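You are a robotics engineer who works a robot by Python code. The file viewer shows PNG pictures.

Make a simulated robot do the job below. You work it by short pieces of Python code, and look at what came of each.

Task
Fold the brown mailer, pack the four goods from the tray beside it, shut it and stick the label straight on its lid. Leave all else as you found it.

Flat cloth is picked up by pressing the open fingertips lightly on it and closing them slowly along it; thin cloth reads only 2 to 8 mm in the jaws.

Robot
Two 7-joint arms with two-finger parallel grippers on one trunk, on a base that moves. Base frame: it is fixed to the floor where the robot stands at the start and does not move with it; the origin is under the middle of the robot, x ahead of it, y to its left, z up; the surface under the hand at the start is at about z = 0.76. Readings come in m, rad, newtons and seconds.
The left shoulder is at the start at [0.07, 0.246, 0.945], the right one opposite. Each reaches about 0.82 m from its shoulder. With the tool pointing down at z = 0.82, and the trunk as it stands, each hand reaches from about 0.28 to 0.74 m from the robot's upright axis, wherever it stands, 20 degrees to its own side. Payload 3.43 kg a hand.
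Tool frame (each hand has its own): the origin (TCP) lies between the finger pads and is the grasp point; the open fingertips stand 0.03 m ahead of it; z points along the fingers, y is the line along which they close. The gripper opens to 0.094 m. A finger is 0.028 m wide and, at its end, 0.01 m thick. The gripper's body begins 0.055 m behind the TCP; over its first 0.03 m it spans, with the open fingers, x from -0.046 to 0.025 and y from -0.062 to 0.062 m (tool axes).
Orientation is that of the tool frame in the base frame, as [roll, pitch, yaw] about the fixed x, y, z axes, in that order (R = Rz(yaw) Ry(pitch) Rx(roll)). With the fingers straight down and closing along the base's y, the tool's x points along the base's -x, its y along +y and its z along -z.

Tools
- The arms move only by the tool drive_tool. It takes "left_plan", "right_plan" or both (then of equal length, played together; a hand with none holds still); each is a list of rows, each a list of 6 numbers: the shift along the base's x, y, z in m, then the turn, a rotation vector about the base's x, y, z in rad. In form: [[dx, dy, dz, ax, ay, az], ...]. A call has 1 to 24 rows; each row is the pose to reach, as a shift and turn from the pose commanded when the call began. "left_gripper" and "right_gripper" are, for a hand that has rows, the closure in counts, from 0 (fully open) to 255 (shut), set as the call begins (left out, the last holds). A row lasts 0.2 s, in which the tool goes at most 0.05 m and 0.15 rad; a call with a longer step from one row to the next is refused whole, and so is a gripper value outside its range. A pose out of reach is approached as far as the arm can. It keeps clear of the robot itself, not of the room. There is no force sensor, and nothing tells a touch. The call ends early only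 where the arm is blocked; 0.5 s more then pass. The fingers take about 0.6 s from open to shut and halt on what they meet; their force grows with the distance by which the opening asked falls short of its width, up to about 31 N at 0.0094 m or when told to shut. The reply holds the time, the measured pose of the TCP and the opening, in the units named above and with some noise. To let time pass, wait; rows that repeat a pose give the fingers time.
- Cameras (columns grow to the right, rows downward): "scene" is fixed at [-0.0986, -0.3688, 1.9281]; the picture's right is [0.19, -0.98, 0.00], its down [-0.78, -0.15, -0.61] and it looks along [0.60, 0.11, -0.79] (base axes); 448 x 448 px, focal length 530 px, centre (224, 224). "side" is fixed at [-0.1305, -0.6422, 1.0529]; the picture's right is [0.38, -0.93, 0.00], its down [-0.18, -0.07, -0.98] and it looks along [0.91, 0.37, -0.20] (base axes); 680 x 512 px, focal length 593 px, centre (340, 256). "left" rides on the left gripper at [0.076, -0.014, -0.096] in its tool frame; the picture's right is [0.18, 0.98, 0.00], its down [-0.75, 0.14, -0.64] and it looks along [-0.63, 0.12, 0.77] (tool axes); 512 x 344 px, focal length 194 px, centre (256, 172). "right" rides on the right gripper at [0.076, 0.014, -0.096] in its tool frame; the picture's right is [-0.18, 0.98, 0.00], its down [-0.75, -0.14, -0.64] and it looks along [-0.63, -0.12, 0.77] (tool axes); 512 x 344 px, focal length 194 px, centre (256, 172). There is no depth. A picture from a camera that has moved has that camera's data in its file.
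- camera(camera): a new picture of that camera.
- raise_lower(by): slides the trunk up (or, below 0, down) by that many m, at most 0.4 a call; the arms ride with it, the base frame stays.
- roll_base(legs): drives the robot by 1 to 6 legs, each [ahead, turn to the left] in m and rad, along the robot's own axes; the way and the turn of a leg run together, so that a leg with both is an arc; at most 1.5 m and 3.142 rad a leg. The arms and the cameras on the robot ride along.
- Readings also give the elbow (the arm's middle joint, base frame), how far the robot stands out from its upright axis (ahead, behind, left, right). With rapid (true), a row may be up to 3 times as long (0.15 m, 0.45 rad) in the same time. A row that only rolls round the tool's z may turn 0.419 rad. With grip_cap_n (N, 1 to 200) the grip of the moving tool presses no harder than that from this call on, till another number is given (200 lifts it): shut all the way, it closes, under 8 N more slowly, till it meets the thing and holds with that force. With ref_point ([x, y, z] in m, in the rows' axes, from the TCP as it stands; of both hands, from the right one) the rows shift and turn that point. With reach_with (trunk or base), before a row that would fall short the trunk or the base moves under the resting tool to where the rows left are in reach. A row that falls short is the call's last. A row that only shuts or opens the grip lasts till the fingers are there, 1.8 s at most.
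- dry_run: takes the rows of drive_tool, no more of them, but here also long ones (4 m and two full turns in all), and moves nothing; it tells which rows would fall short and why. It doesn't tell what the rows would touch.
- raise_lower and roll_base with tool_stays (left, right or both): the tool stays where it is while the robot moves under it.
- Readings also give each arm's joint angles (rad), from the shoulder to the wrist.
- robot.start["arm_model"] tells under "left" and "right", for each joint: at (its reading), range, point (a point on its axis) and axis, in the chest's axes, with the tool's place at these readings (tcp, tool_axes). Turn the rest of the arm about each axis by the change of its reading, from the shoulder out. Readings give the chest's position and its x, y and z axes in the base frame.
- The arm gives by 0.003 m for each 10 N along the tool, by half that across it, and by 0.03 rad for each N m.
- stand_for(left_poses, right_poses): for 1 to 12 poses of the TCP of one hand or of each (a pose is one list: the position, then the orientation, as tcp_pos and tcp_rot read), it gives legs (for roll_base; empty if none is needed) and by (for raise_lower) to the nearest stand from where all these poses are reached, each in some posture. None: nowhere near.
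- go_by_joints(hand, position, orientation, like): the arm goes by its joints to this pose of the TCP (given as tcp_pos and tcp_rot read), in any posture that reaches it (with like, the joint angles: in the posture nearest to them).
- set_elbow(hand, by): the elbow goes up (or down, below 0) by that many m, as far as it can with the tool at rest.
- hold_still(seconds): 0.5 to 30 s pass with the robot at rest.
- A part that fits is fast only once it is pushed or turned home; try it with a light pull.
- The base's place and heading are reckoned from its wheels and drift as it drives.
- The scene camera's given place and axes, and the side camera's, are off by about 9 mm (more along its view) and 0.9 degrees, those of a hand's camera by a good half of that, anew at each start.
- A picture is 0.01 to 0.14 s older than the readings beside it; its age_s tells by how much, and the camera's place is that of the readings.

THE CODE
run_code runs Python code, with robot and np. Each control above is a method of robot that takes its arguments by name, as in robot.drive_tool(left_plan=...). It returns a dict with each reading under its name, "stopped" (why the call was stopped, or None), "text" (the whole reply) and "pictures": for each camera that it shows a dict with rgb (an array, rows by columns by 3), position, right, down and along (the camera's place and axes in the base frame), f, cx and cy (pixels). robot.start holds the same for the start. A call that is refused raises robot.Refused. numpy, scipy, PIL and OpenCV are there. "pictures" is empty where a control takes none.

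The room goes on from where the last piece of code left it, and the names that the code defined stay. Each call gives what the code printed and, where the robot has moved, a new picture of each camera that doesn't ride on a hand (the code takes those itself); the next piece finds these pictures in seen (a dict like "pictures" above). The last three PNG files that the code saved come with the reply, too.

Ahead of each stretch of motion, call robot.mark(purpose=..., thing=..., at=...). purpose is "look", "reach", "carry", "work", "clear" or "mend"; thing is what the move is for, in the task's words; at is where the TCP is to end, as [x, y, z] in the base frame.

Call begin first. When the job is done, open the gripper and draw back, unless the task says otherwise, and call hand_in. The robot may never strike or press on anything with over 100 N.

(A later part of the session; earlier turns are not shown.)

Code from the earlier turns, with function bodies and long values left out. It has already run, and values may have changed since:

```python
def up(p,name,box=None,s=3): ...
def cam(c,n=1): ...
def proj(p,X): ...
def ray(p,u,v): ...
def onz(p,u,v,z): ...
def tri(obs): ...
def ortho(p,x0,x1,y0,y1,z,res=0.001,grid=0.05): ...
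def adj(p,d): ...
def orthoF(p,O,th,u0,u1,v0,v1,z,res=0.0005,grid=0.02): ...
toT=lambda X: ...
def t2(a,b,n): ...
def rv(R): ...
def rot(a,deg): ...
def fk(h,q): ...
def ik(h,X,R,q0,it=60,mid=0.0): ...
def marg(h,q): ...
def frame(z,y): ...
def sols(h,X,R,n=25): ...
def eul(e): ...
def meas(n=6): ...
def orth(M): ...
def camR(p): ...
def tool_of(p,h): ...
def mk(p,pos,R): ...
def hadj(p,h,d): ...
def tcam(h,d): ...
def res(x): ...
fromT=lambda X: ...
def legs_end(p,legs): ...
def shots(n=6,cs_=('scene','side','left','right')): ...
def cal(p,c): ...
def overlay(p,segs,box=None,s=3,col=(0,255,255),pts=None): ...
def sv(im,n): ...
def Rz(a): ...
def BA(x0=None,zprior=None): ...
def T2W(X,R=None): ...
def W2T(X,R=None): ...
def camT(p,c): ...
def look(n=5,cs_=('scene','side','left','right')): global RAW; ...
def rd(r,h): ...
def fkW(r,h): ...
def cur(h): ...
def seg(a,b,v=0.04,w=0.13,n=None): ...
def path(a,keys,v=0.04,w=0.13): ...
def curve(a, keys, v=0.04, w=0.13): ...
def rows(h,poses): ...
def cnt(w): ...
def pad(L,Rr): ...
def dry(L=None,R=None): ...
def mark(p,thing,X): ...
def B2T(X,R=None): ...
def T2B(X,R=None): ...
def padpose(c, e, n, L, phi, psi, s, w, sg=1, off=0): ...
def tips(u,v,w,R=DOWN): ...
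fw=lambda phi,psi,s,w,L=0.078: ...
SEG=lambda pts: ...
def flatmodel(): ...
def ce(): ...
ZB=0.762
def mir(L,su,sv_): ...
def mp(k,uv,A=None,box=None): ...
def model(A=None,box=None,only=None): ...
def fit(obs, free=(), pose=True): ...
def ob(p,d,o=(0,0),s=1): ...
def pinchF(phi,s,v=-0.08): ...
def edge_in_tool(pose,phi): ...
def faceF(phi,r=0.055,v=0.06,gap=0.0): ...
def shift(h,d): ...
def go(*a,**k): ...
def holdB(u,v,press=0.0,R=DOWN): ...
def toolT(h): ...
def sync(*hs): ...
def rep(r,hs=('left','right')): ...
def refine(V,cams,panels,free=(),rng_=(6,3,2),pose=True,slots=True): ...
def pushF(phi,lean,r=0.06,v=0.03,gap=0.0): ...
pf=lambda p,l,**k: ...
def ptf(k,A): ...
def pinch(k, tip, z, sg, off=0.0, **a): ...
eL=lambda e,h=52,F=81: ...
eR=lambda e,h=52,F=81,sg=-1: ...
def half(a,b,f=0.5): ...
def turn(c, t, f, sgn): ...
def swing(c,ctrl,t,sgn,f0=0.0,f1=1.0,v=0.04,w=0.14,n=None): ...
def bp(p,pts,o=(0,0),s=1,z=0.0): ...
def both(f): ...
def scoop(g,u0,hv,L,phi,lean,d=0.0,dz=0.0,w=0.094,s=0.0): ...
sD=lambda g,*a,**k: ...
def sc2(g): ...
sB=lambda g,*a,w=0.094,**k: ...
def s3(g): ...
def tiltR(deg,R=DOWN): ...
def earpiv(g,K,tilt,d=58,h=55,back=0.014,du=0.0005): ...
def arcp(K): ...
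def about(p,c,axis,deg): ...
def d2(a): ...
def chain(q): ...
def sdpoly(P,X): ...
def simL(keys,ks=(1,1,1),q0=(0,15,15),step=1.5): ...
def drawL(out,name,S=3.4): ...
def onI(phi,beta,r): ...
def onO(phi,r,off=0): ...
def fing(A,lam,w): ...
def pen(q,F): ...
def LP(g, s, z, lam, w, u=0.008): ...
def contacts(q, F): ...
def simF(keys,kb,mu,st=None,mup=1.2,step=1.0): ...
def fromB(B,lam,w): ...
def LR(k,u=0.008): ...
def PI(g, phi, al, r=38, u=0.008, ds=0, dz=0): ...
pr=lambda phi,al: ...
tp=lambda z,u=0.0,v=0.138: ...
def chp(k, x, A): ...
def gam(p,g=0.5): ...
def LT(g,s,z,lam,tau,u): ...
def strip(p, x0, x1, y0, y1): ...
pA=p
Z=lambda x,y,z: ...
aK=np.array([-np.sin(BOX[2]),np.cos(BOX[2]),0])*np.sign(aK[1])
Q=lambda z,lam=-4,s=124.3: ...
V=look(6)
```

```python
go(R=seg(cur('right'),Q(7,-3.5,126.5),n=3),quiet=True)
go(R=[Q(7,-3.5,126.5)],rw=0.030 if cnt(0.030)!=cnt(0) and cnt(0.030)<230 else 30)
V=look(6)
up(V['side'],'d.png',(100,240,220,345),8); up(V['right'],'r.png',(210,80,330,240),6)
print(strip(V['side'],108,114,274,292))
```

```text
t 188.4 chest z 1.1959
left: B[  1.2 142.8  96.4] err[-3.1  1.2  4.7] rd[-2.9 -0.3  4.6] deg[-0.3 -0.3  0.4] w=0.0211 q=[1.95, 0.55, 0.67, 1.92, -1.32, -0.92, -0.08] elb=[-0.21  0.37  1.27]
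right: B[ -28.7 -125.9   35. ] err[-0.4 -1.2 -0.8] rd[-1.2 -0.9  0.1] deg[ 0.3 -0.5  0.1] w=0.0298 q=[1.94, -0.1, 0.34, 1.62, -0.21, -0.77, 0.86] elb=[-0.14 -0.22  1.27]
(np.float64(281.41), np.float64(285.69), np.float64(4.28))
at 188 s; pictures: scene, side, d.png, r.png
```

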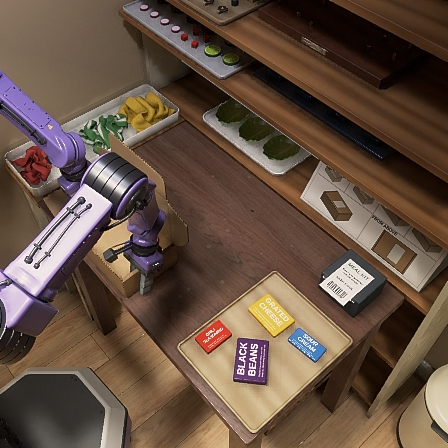

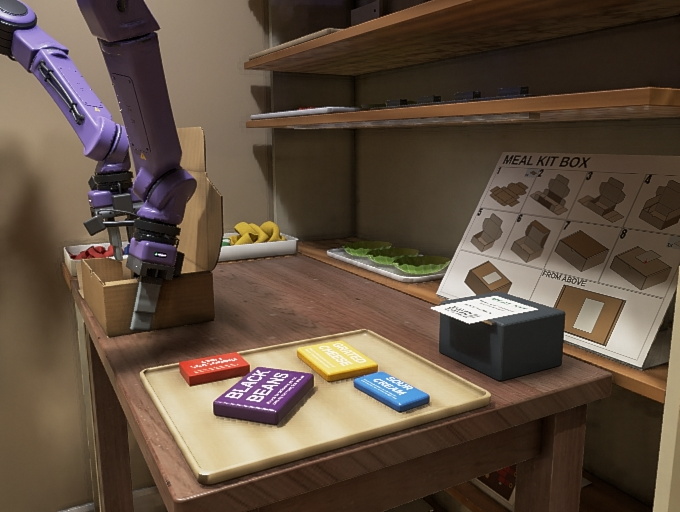

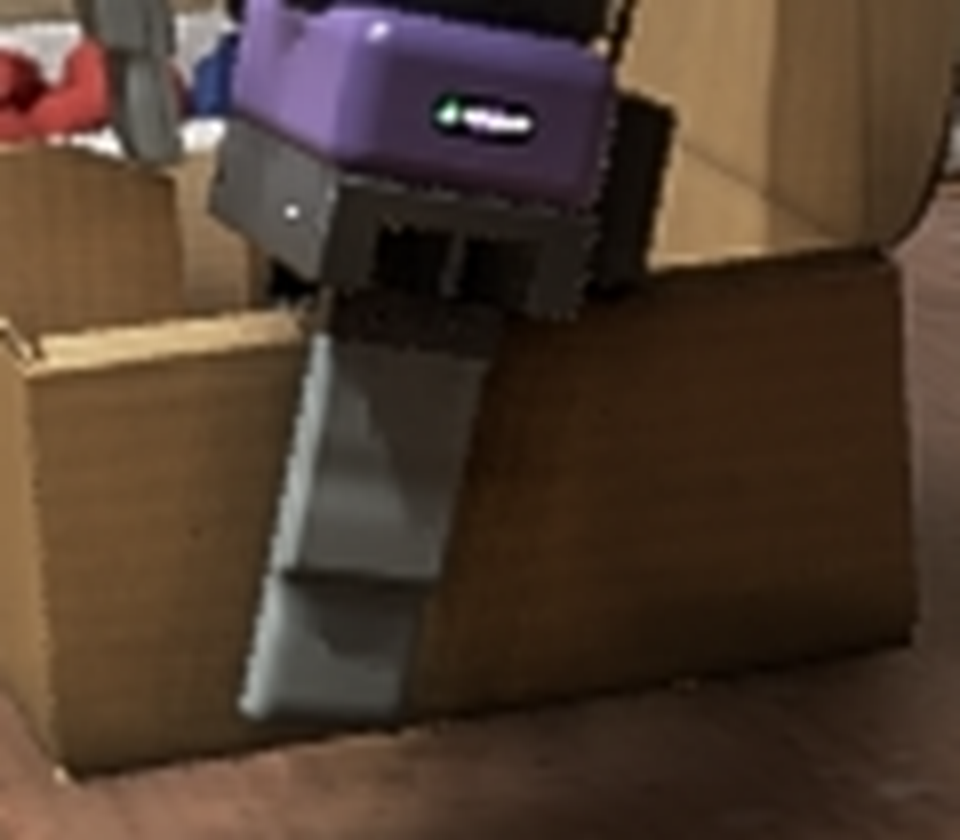

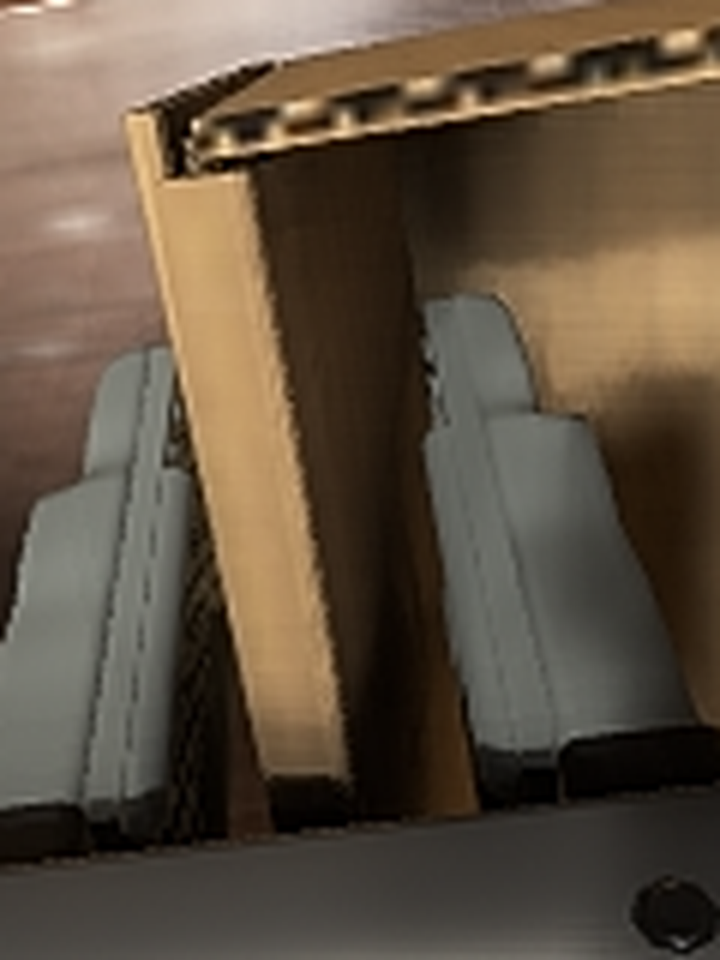

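```python
V=look(30,('side','scene'))
up(V['side'],'c.png',(470,150,680,300),6.5)
up(V['scene'],'c2.png',(295,155,448,300),7)
print(robot.start['text'][:3000] if 'text' in robot.start else robot.start.keys())
```

```text
time_s: 0.0
left_tcp_pos: [0.4915, 0.2518, 0.9168]
left_tcp_rot: [-3.141, 0.001, 3.141]
left_width: 0.0941
left_joint angles: [2.878, 0.056, 0.026, 1.731, 0.316, -1.356, 0.422]
left_elbow: [0.1704, 0.2617, 1.2156]
right_tcp_pos: [0.3755, -0.1973, 0.9775]
right_tcp_rot: [-3.139, 0.002, -3.141]
right_width: 0.0941
right_joint angles: [2.96, 0.75, 0.71, 2.035, -0.099, -1.836, 1.4]
right_elbow: [0.1332, -0.4318, 1.1629]
trunk travel left (down, up): [-0.525, 0.315]
robot x, y, heading: [-0.0013, 0.0016, 0.002]
stands out: [0.546, 0.272, 0.314, 0.508]
chest position: [-0.0005, -0.0005, 0.9442]
chest axes: [[1.0, 0.0, -0.0001], [0.0, 1.0, 0.0], [0.0001, 0.0, 1.0]]
at 188 s; pictures: c.png, c2.png
```

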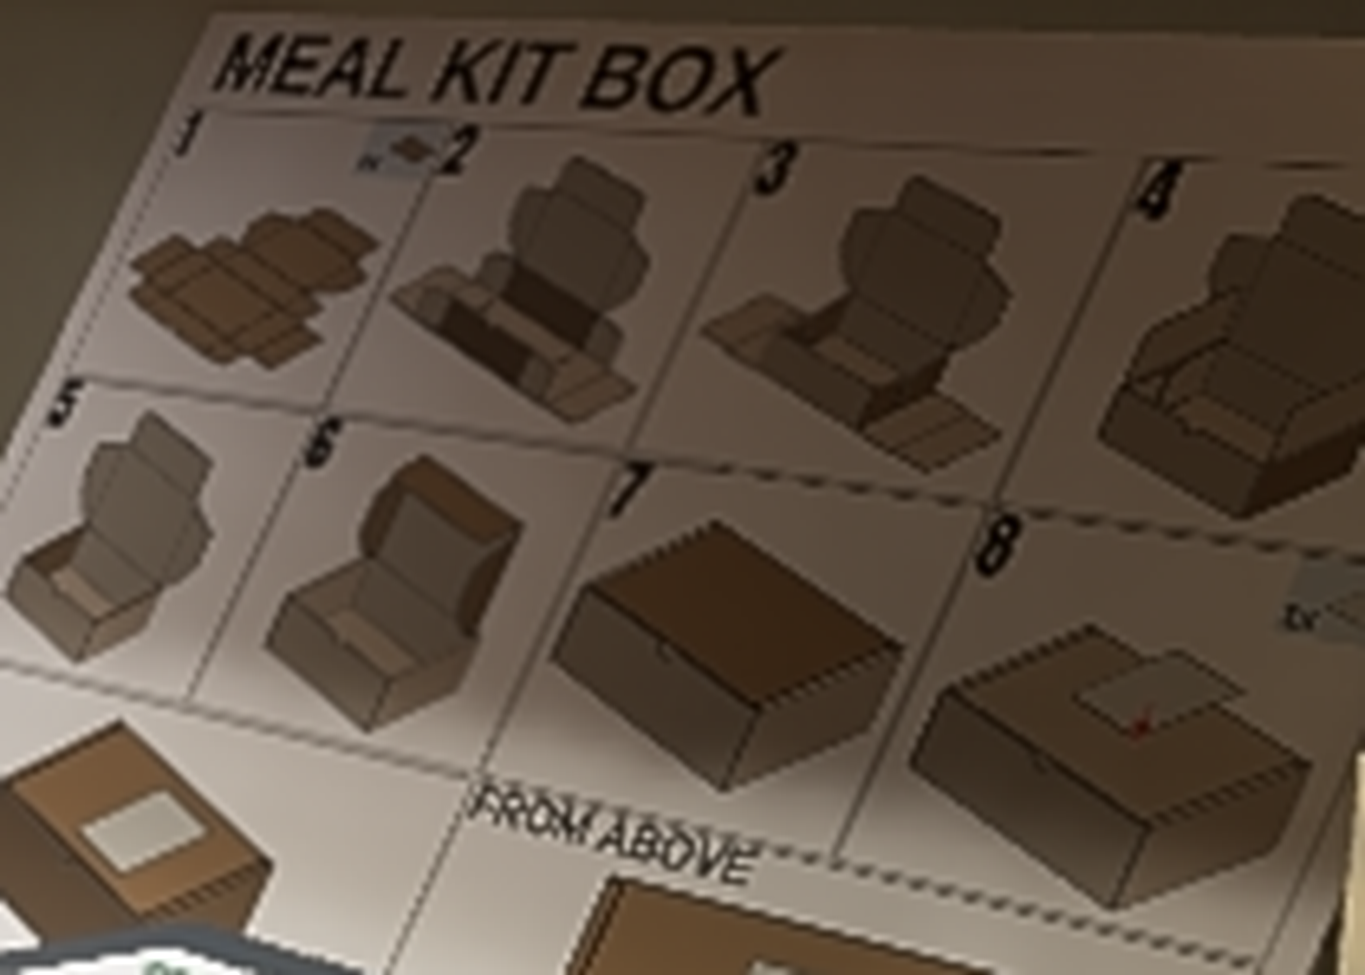

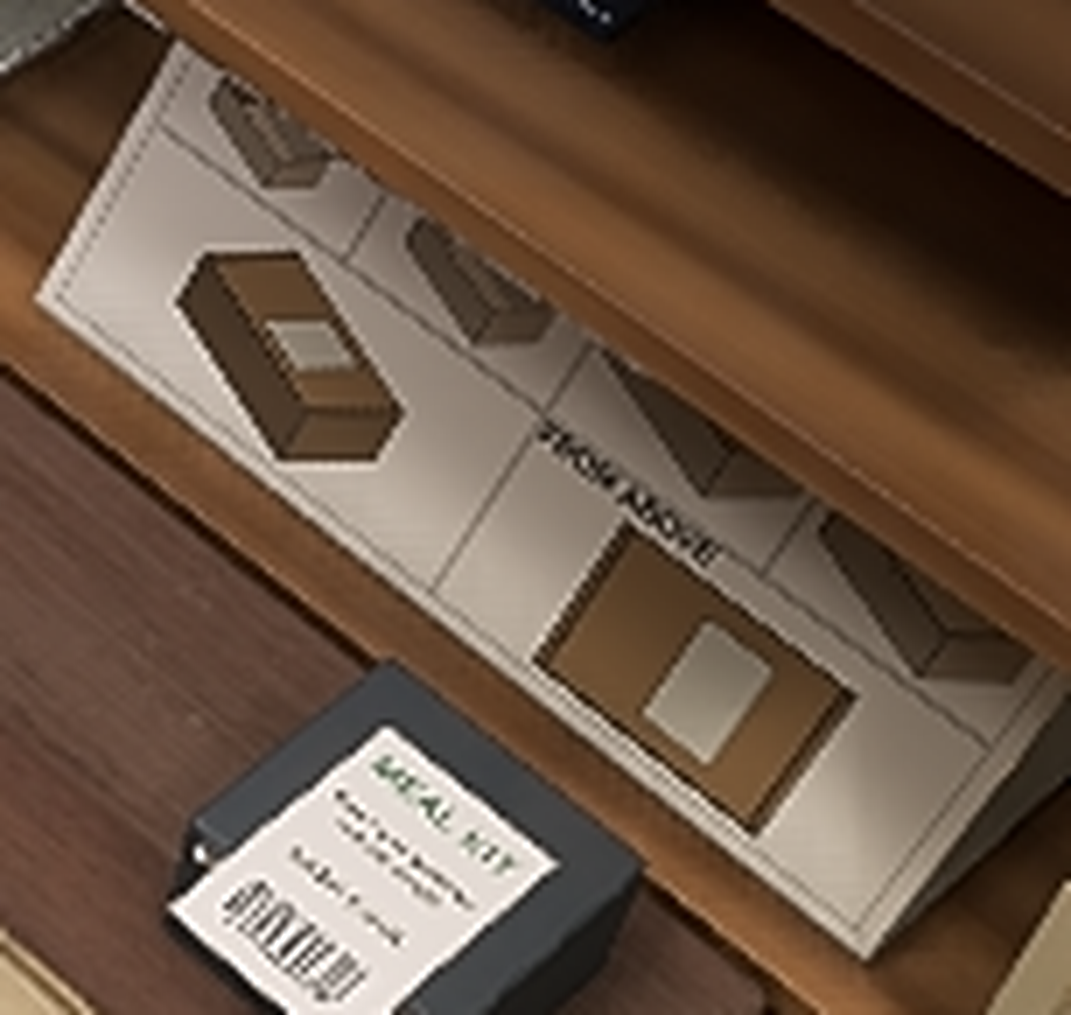

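```python
import os
print([(f,os.path.getsize(f)) for f in os.listdir('.') if f.endswith('.png')])
pics=[k for k,v in globals().items() if isinstance(v,dict) and ('rgb' in v or any(isinstance(x,dict) and 'rgb' in x for x in v.values()))]; print(pics)
g=pA['rgb'].astype(float).mean(2)
out=[]
for y in range(14,128):
    x0=int(round(267.3+(y-12)*(280.4-267.3)/(128-12)))
    a=g[y,x0-5:x0-2].mean(); b=g[y,x0+3:x0+6].mean()
    fr=((g[y,x0-3:x0+4]-a)/(b-a)).sum()
    out.append((y,x0+3.5-fr,a,b))
out=np.array(out)
k=np.polyfit(out[:,0],out[:,1],1)
for i in range(0,len(out),4):
    o=out[i:i+4].mean(0); print(int(o[0]),round(o[1]-np.polyval(k,o[0]),2),o[2:].round(0),'u',round(T2B(onz(pA,o[1],o[0],ZB+0.002))[0]*1000))
```

```text
[('left0.png', 224381), ('r.png', 355903), ('a.png', 227905), ('c2.png', 772994), ('c.png', 652705), ('s.png', 1090955), ('side0.png', 467774), ('d.png', 344974), ('right0.png', 275795), ('l.png', 511690), ('scene0.png', 350651), ('b.png', 255671)]
['seen', 'P', 'p', 'q', 'Q0', 'RAW', 'V', 'Vrest', 'pB', 'pA']
15 3.96 [24.  7.] u -61
19 3.59 [25. 10.] u -59
23 2.67 [26. 14.] u -58
27 2.97 [27. 18.] u -56
31 -47.12 [28. 25.] u -58
35 4.24 [29. 30.] u -52
39 7.1 [31. 38.] u -49
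43 4.31 [33. 47.] u -48
47 4.24 [37. 56.] u -45
51 3.68 [38. 79.] u -43
55 3.06 [ 41. 103.] u -41
59 3.01 [ 41. 112.] u -39
63 2.67 [ 42. 115.] u -37
67 2.52 [ 42. 123.] u -34
71 2.21 [ 44. 130.] u -32
75 1.82 [ 44. 137.] u -29
79 1.6 [ 47. 140.] u -27
83 1.25 [ 47. 139.] u -24
87 1.05 [ 48. 141.] u -22
91 0.76 [ 50. 140.] u -19
95 0.36 [ 51. 138.] u -16
99 -0.32 [ 52. 133.] u -13
103 -0.59 [ 53. 131.] u -10
107 -1.04 [ 52. 123.] u -7
111 -1.33 [ 52. 116.] u -4
115 -1.83 [ 50. 103.] u -1
119 -1.71 [49. 95.] u 2
123 -2.12 [47. 88.] u 5
126 -1.97 [47. 70.] u 8
at 188 s; pictures: none, as the robot has not moved
```

```python
m=(out[:,0]>=84)&(out[:,0]<124); k=np.polyfit(out[m,0],out[m,1],1)
for i in range(32,len(out),3):
    o=out[i:i+3].mean(0); print(int(o[0]),round(o[1]-np.polyval(k,o[0]),2),'u',round(T2B(onz(pA,o[1],o[0],ZB+0.002))[0]*1000),end=' | ')
V=look(30,('right','left'))
up(gam(V['right'],0.45),'r.png',(255,95,300,150),18)
up(gam(pA,0.45),'a.png',(250,5,300,130),8)
up(V['left'],'l.png',(140,0,400,120),4)
```

```text
47 -0.51 u -46 | 50 -0.35 u -44 | 53 -0.94 u -43 | 56 -0.83 u -41 | 59 -0.65 u -39 | 62 -0.5 u -38 | 65 -0.48 u -36 | 68 -0.27 u -34 | 71 -0.26 u -32 | 74 -0.32 u -30 | 77 -0.16 u -29 | 80 -0.13 u -27 | 83 -0.2 u -25 | 86 0.05 u -23 | 89 0.07 u -21 | 92 0.23 u -19 | 95 0.17 u -17 | 98 -0.18 u -14 | 101 -0.08 u -12 | 104 -0.12 u -10 | 107 -0.2 u -8 | 110 -0.05 u -6 | 113 -0.13 u -3 | 116 -0.24 u -1 | 119 0.32 u 2 | 122 0.22 u 4 | 125 0.23 u 7 | 127 1.04 u 9 |
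at 188 s; pictures: r.png, a.png, l.png
```

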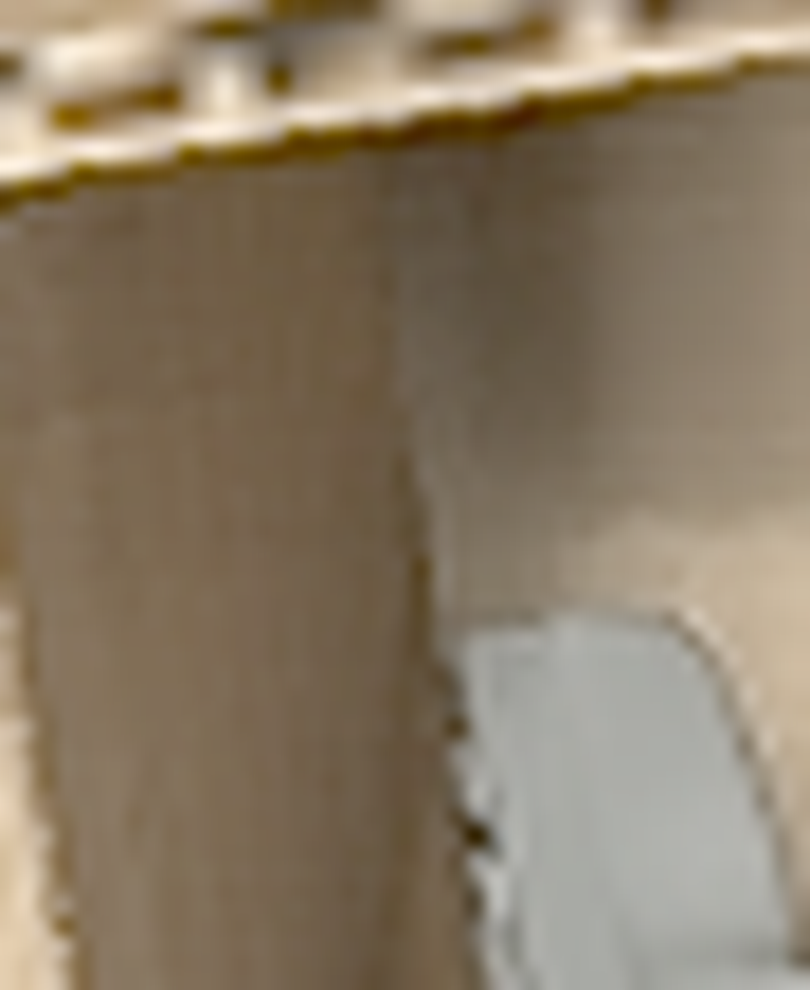

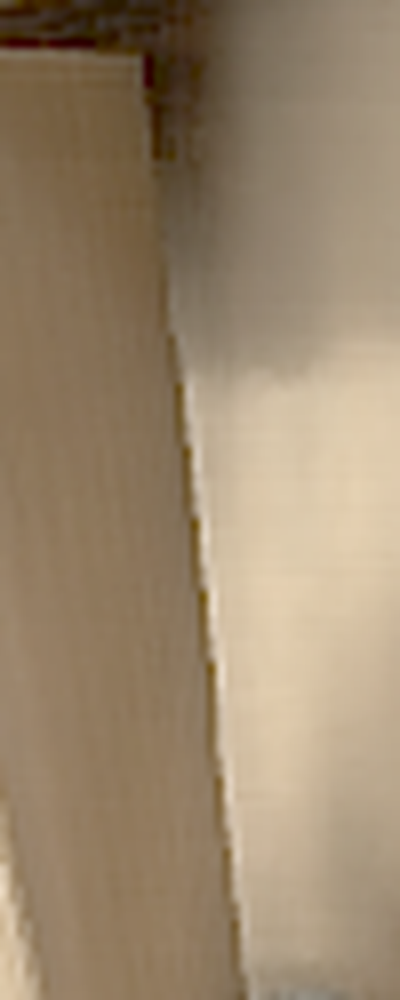

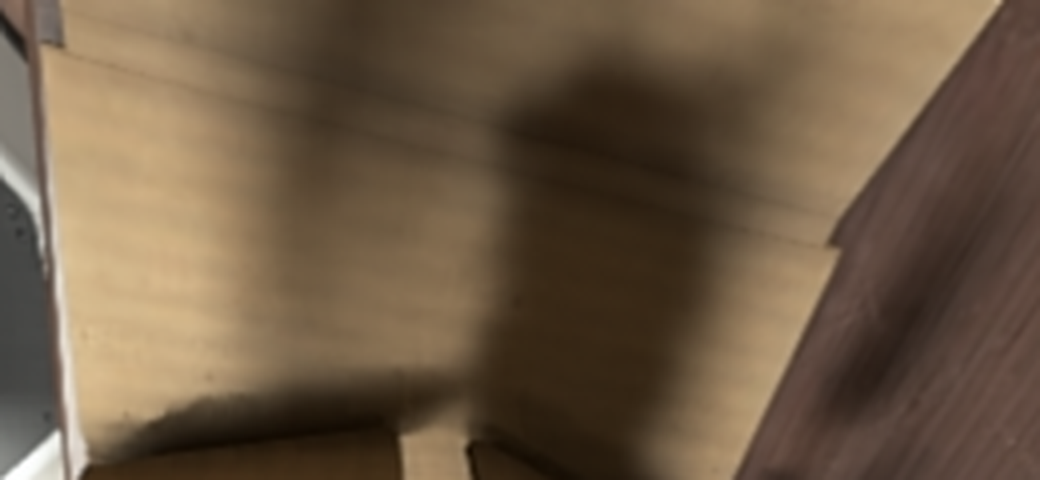

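```python
V=look(30,('side','right')); ps=V['side']
print(T2B(ps['position'])*1000)
def rowat(s,z,col=110.5):
    a=proj(ps,B2T([-0.08,-s/1000,z/1000])); b=proj(ps,B2T([0.08,-s/1000,z/1000])); return a[1]+(col-a[0])*(b[1]-a[1])/(b[0]-a[0])
for tau in (-10,0,10,20,30):
    ci=np.array([124.5,78.6])+6.1*np.array([-np.cos(np.radians(tau)),np.sin(np.radians(tau))])
    top=min(rowat(ci[0]+1.25*np.cos(t),ci[1]+1.25*np.sin(t)) for t in np.linspace(0,np.pi,40))
    print(tau,round(top,2),[round(rowat(124.5+1.25*np.sin(np.radians(ps_)),78.6+1.25*np.cos(np.radians(ps_)))-top,2) for ps_ in (45,60,75,90)])
print('bottom',rowat(125.75,-2.5,115))
g=ps['rgb'].astype(float).mean(2)
for x in (108,111,114,117,120): print(x,g[276:291,x].round(0))
print(g[330:340,115].round(0))
up(ps,'d.png',(92,268,132,298),26)
```

```text
[ -199.13463747 -1034.74812104   285.40032948]
-10 282.09 [np.float64(0.59), np.float64(0.79), np.float64(1.01), np.float64(1.23)]
0 281.38 [np.float64(1.3), np.float64(1.51), np.float64(1.73), np.float64(1.95)]
10 280.69 [np.float64(1.99), np.float64(2.19), np.float64(2.41), np.float64(2.63)]
20 280.06 [np.float64(2.63), np.float64(2.83), np.float64(3.05), np.float64(3.27)]
30 279.49 [np.float64(3.2), np.float64(3.4), np.float64(3.62), np.float64(3.84)]
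bottom 335.7210230591625
108 [ 89.  88.  89.  88.  82.  88. 191. 182. 179. 182.  95.  72.  78.  85.
  83.]
111 [ 86.  84.  84.  85.  83. 143. 189. 186. 180. 161.  76.  72.  81.  84.
  80.]
114 [ 86.  82.  82.  81.  83. 172. 181. 178. 182. 105.  66.  75.  80.  84.
  79.]
117 [ 81.  81.  80.  74.  85. 186. 180. 178. 161.  75.  65.  76.  82.  82.
  76.]
120 [ 75.  78.  76.  73. 129. 180. 178. 174. 121.  68.  67.  77.  80.  79.
  73.]
[60. 56. 52. 48. 42. 33. 42. 93. 98. 99.]
at 188 s; pictures: d.png
```

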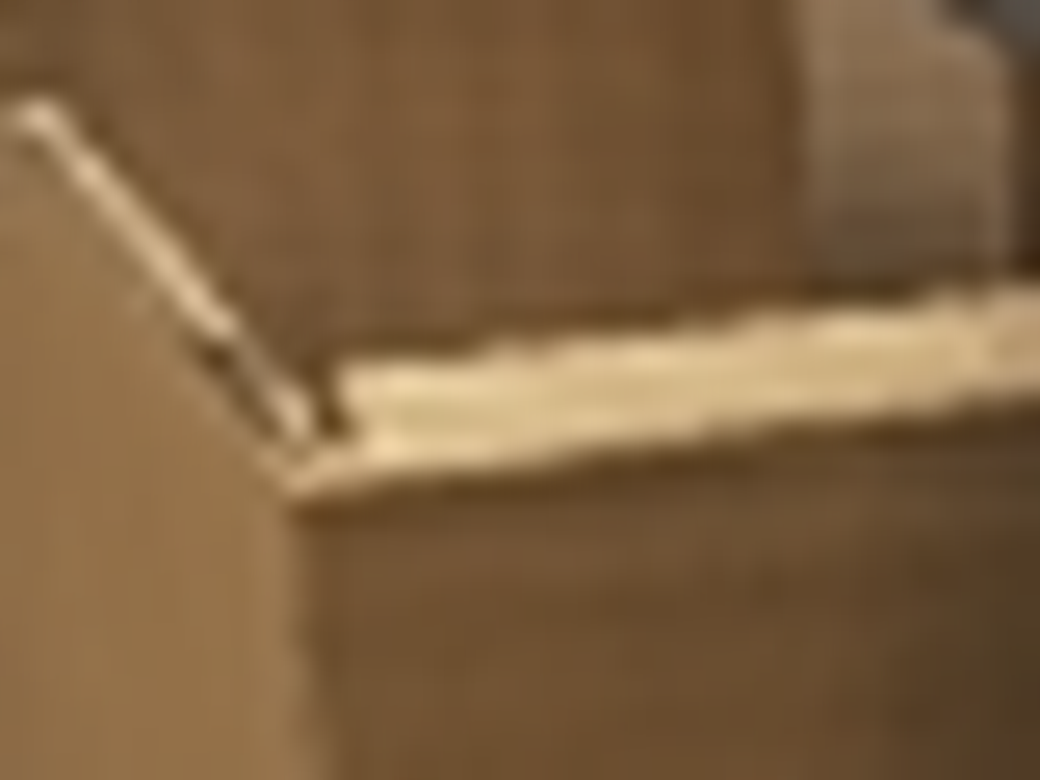

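```python
Cb=B2T([0.012,-0.12,0.082])
def Q2(z,lam=-4,s=127.5,d=7):
    X,R=about(Q(10,lam,s),Cb,aK,-d); return (X+[0,0,(z-10)/1000],R)
for d in (0,7):
    X,R=Q2(10,d=d); print(d,(T2B(X)*1000).round(1),R[:,2].round(3))
ray_=lambda p,u,v,s:(lambda o,d:(o+d*(-s/1000-o[1])/d[1])*1000)(T2B(p['position']),T2B(p['position']+ray(p,u,v))-T2B(p['position']))
print('wrist back',ray_(ps,195.5,182,110).round(0),'lid edge',ray_(ps,206.5,182,113.5).round(0))
go(R=seg(cur('right'),Q2(7),n=3)+seg(Q2(7),Q2(4),n=2))
V=look(8)
up(V['side'],'d.png',(90,150,240,345),5); up(V['right'],'r.png',(210,80,330,240),6)
print(strip(V['side'],108,114,274,292))
```

```text
0 [ -28.3 -125.4   38.8] [-0.274 -0.073 -0.959]
7 [ -33.2 -125.4   44. ] [-0.389 -0.074 -0.918]
wrist back [  69. -110.  221.] lid edge [  86. -114.  221.]
t 189.7 chest z 1.1951
left: B[  1.  142.8  96.5] err[-3.3  1.2  4.8] rd[-3.1 -0.4  4.7] deg[-0.3 -0.5  0.4] w=0.0212 q=[1.95, 0.55, 0.67, 1.92, -1.32, -0.92, -0.08] elb=[-0.2   0.37  1.27]
right: B[ -34.8 -125.1   40. ] err[-1.6  0.3  2. ] rd[ 0.3 -0.2  2.1] deg[-0.  -1.4  0.1] w=0.0297 q=[1.9, -0.08, 0.36, 1.55, -0.13, -0.95, 0.86] elb=[-0.14 -0.22  1.27]
(np.float64(282.05), np.float64(285.63), np.float64(3.58))
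at 190 s; pictures: scene, side, d.png, r.png
```

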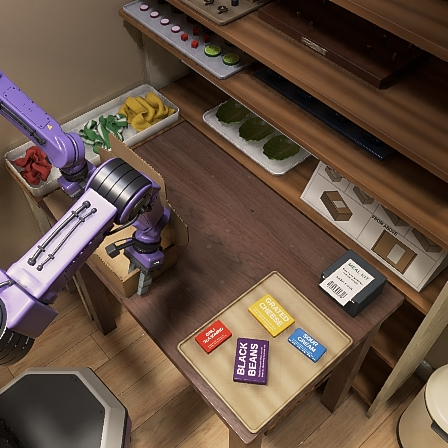

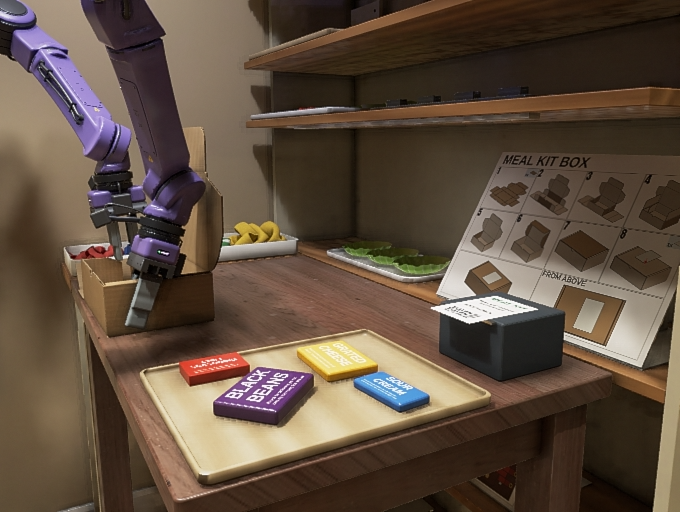

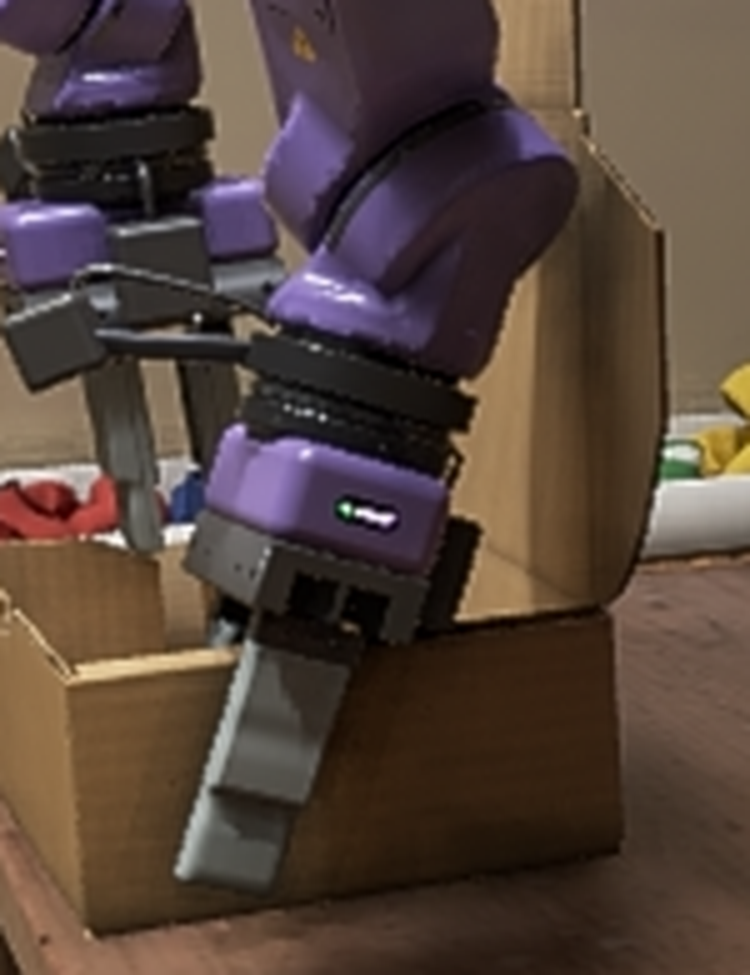

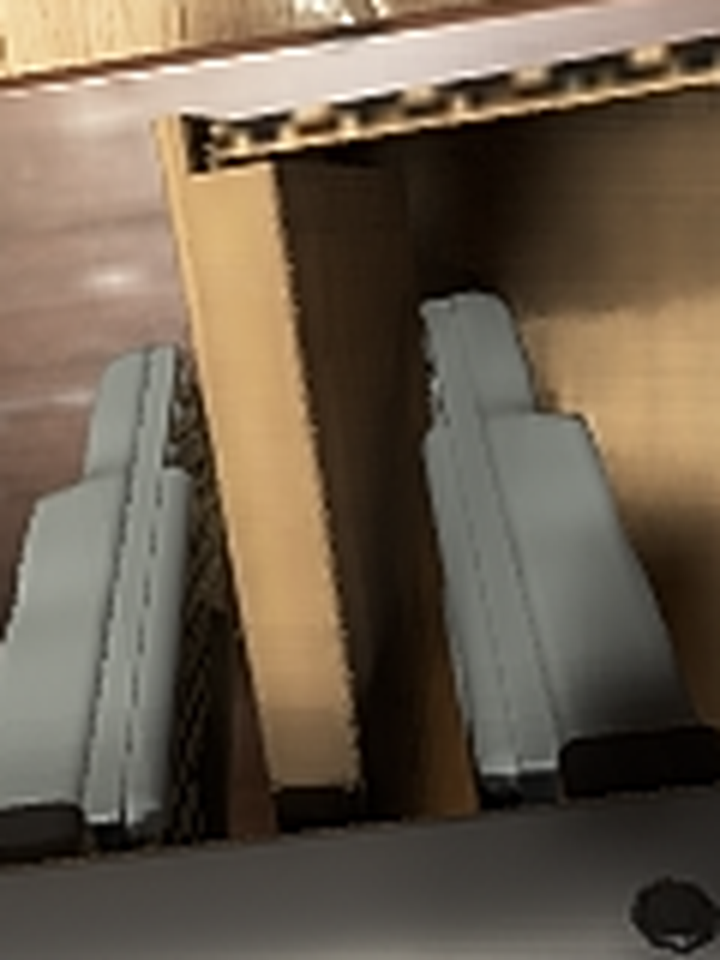

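```python
go(R=seg(cur('right'),Q2(2.5,-4,128),n=3),rw=0,grip_cap_n=15)
V=look(8)
up(V['side'],'d.png',(90,240,190,345),8); up(V['right'],'r.png',(210,80,330,240),6)
print(strip(V['side'],108,114,274,292))
```

```text
t 191.2 chest z 1.1951
left: B[ -0.2 143.   95.5] err[-4.5  1.4  3.8] rd[-3.2 -0.1  4.7] deg[-0.2 -0.5  0.3] w=0.0212 q=[1.95, 0.55, 0.67, 1.92, -1.32, -0.92, -0.08] elb=[-0.2   0.37  1.27]
right: B[ -33.4 -124.5   40. ] err[-0.1  1.4  3.5] rd[0.4 1.  3.2] deg[ 0.4 -1.5  0.2] w=0.0152 q=[1.9, -0.07, 0.36, 1.55, -0.13, -0.94, 0.85] elb=[-0.14 -0.22  1.26]
(np.float64(282.05), np.float64(285.66), np.float64(3.61))
at 191 s; pictures: scene, side, d.png, r.png
```

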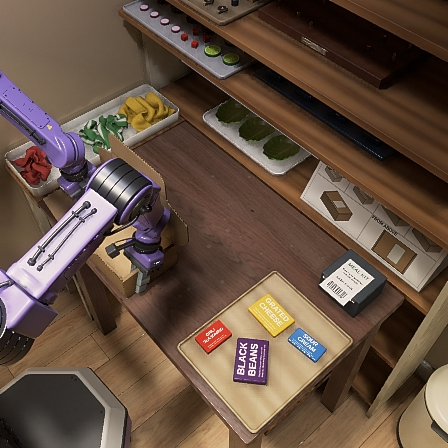

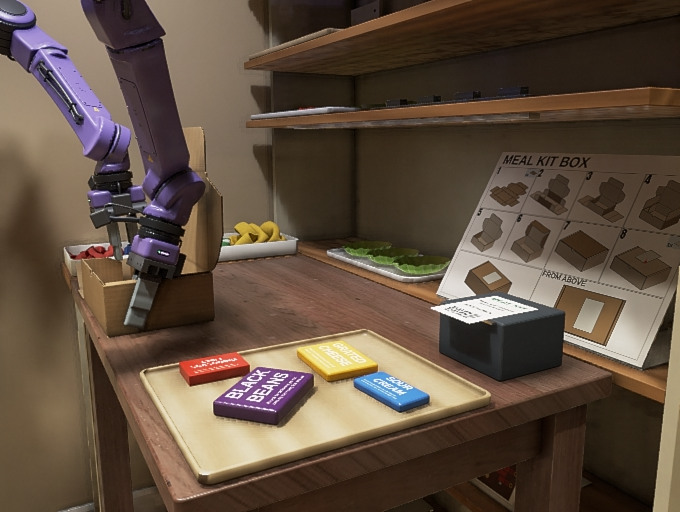

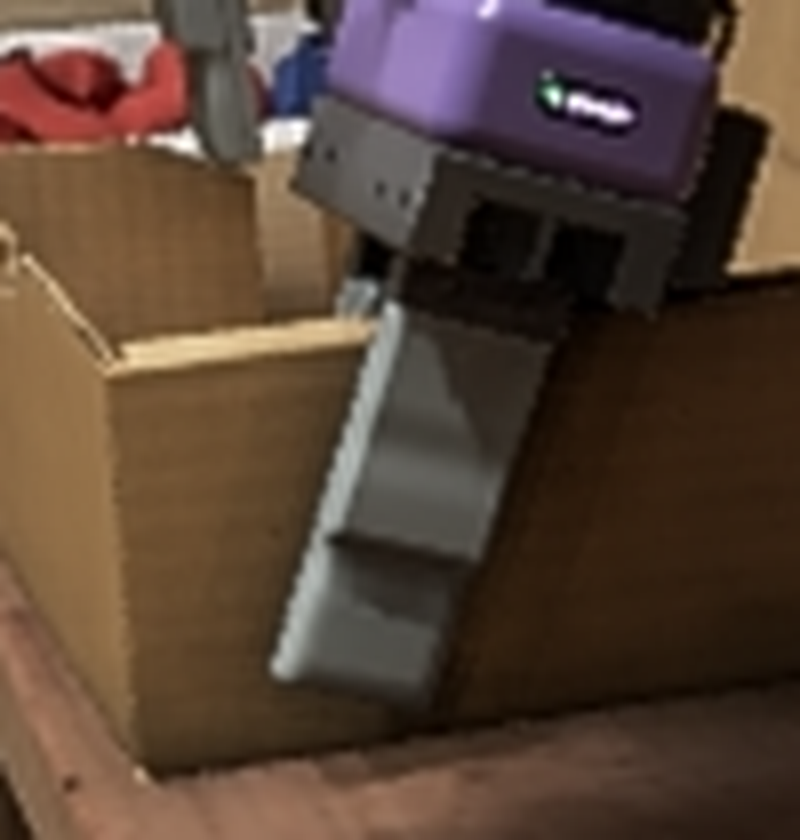

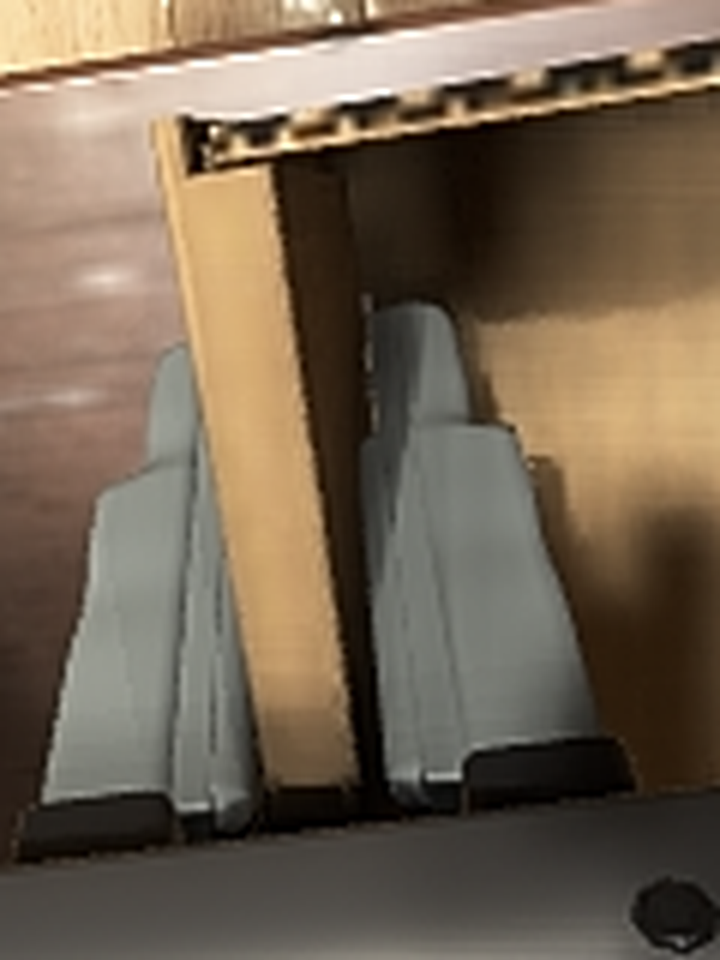

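```python
go(R=seg(cur('right'),Q2(-6,-4,129.5),n=5))
V=look(8)
up(V['side'],'d.png',(90,150,240,345),5); up(V['right'],'r.png',(210,80,330,240),6)
print(strip(V['side'],108,114,274,292))
```

```text
t 192.4 chest z 1.1955
left: B[1.000e-01 1.436e+02 9.570e+01] err[-4.3  2.   4. ] rd[-4.   1.2  4.8] deg[-0.3 -0.7  0.3] w=0.0212 q=[1.95, 0.55, 0.67, 1.92, -1.33, -0.92, -0.08] elb=[-0.2   0.37  1.27]
right: B[ -33.6 -123.6   37.8] err[-0.4  3.8  9.8] rd[-0.2  3.7  9.8] deg[ 0.8 -2.2  0.3] w=0.0157 q=[1.9, -0.07, 0.36, 1.55, -0.14, -0.92, 0.84] elb=[-0.14 -0.23  1.26]
(np.float64(282.93), np.float64(285.64), np.float64(2.71))
at 192 s; pictures: scene, side, d.png, r.png
```

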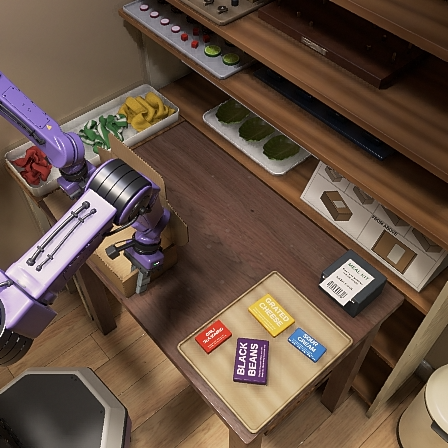

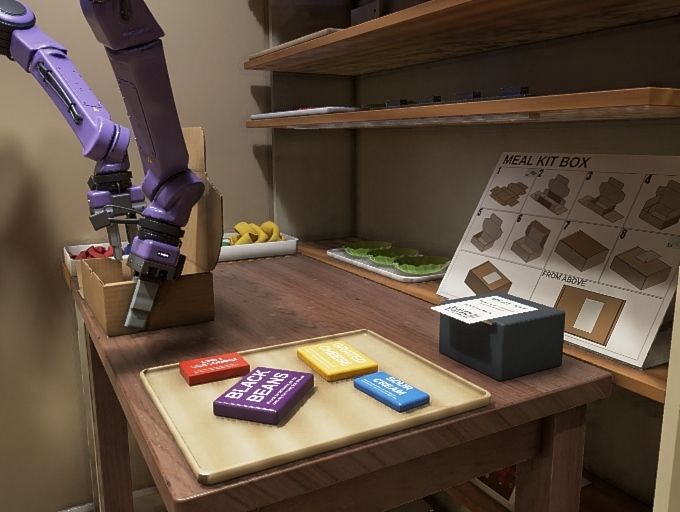

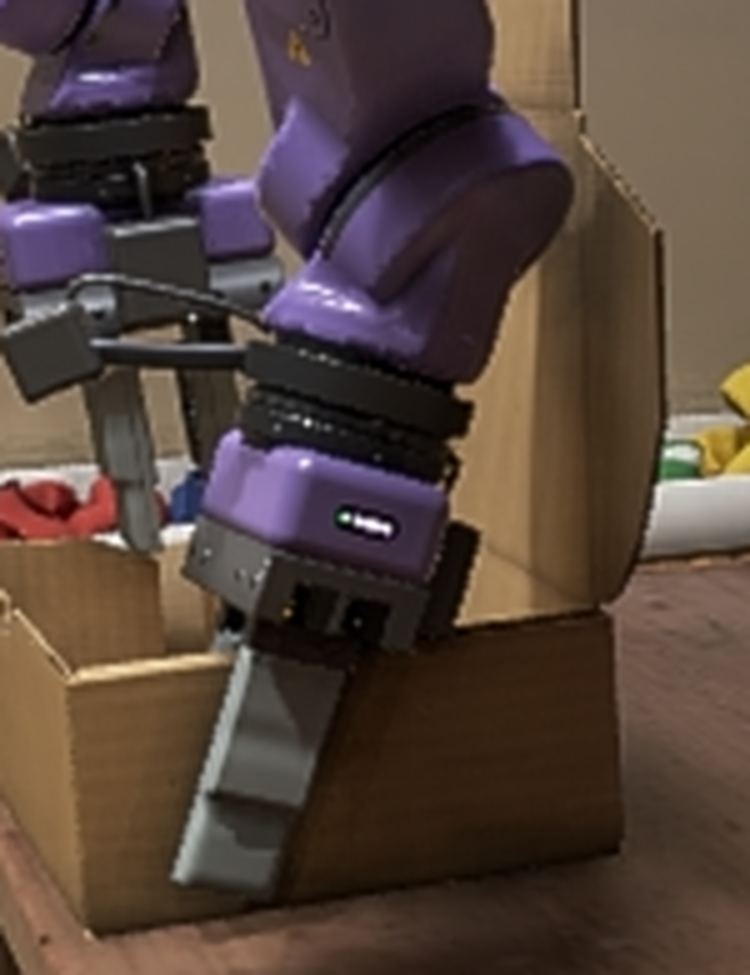

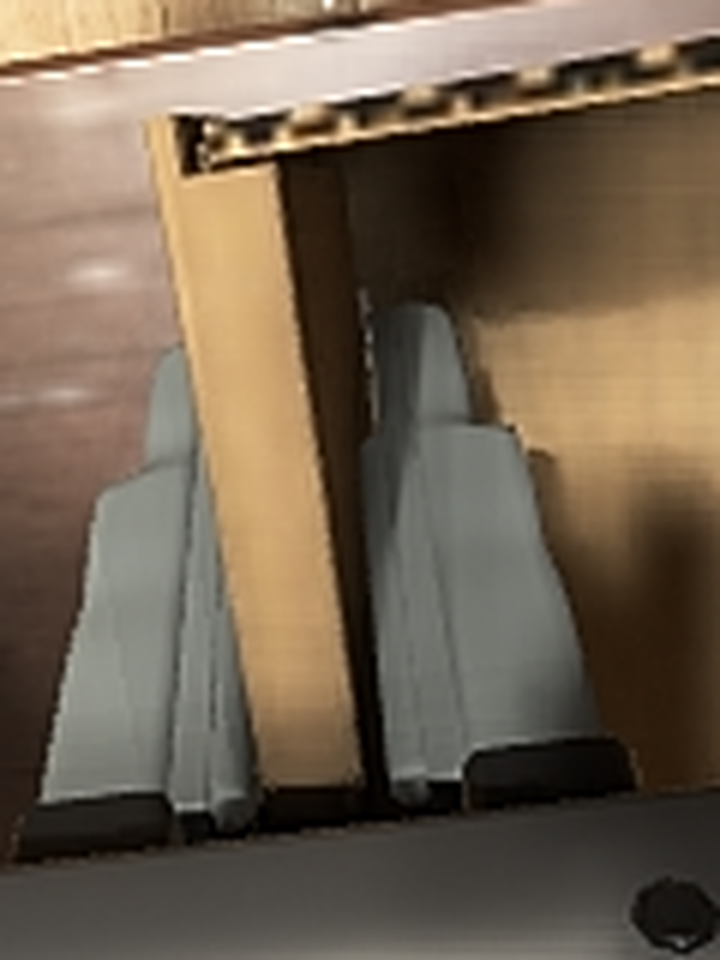

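```python
go(R=seg(cur('right'),Q2(-11,-4,130.5),n=3)+[Q2(-11,-4,130.5)])
V=look(8)
up(V['side'],'d.png',(90,240,190,345),8); up(V['right'],'r.png',(210,80,330,240),6)
print(strip(V['side'],108,114,274,292))
```

```text
t 193.6 chest z 1.1957
left: B[  0.4 144.   95.2] err[-4.   2.4  3.5] rd[-3.7  0.9  3.3] deg[-0.3 -0.7  0.4] w=0.0214 q=[1.95, 0.55, 0.67, 1.92, -1.33, -0.92, -0.08] elb=[-0.21  0.37  1.27]
right: B[ -32.3 -124.2   35. ] err[ 0.9  4.2 12. ] rd[ 1.2  3.  11.6] deg[ 0.9 -3.7  0.3] w=0.0156 q=[1.9, -0.08, 0.35, 1.56, -0.16, -0.88, 0.84] elb=[-0.14 -0.22  1.26]
(np.float64(283.29), np.float64(285.61), np.float64(2.32))
at 194 s; pictures: scene, side, d.png, r.png
```

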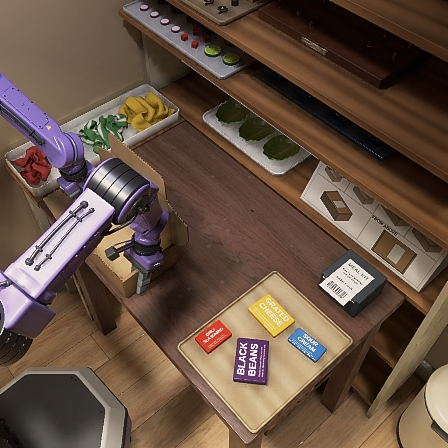

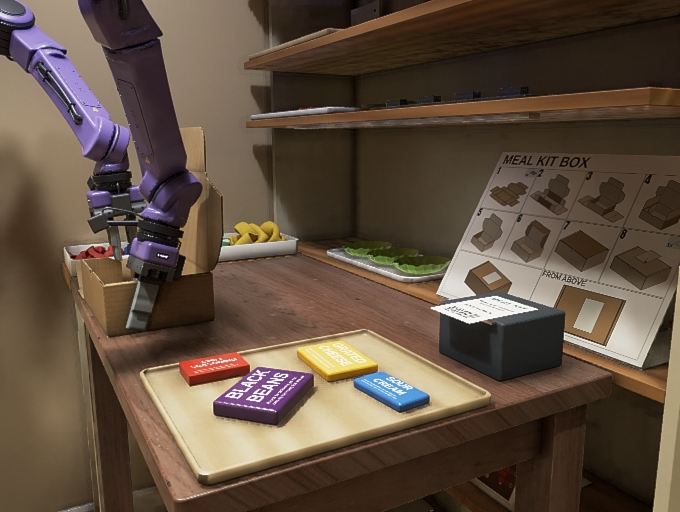

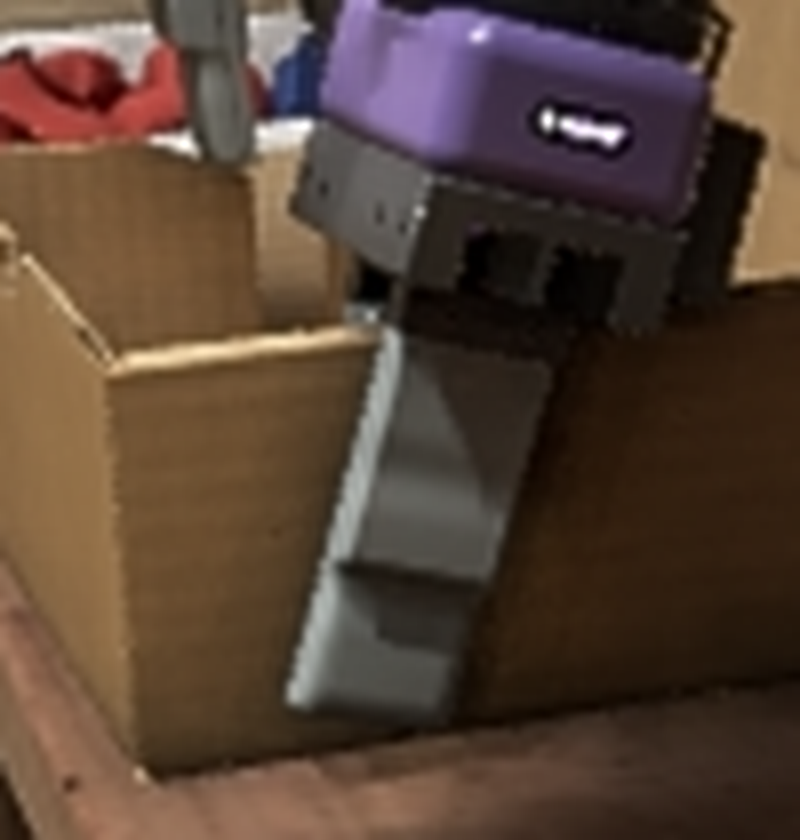

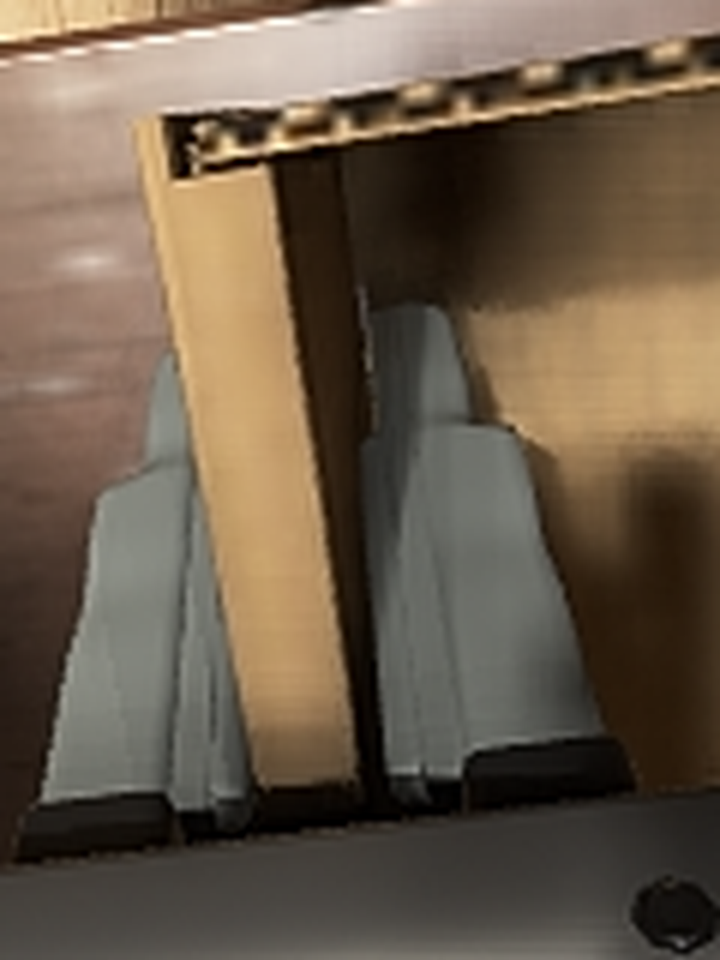

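```python
mark('clear','side wall of the mailer: let go to check the lock',Q2(12,-3,127)[0])
go(R=[cur('right')]+seg(cur('right'),Q2(12,-3,127),n=5),rw=0.032,grip_cap_n=200)
V=look(8)
up(V['side'],'d.png',(90,240,190,345),8); up(V['right'],'r.png',(210,80,330,240),6)
print(strip(V['side'],108,114,274,292))
```

```text
t 195.5 chest z 1.1956
left: B[  1.  143.3  95.3] err[-3.3  1.7  3.6] rd[-2.7 -0.8  3.4] deg[-0.3 -0.2  0.4] w=0.0214 q=[1.96, 0.55, 0.67, 1.92, -1.32, -0.92, -0.08] elb=[-0.21  0.37  1.27]
right: B[ -34.3 -126.4   44. ] err[-1.1 -1.  -2.1] rd[-2.4 -2.2 -3.2] deg[-0.2 -0.3  0.1] w=0.0325 q=[1.91, -0.06, 0.36, 1.56, -0.11, -0.96, 0.85] elb=[-0.13 -0.23  1.27]
(np.float64(283.56), np.float64(285.72), np.float64(2.16))
at 195 s; pictures: scene, side, d.png, r.png
```

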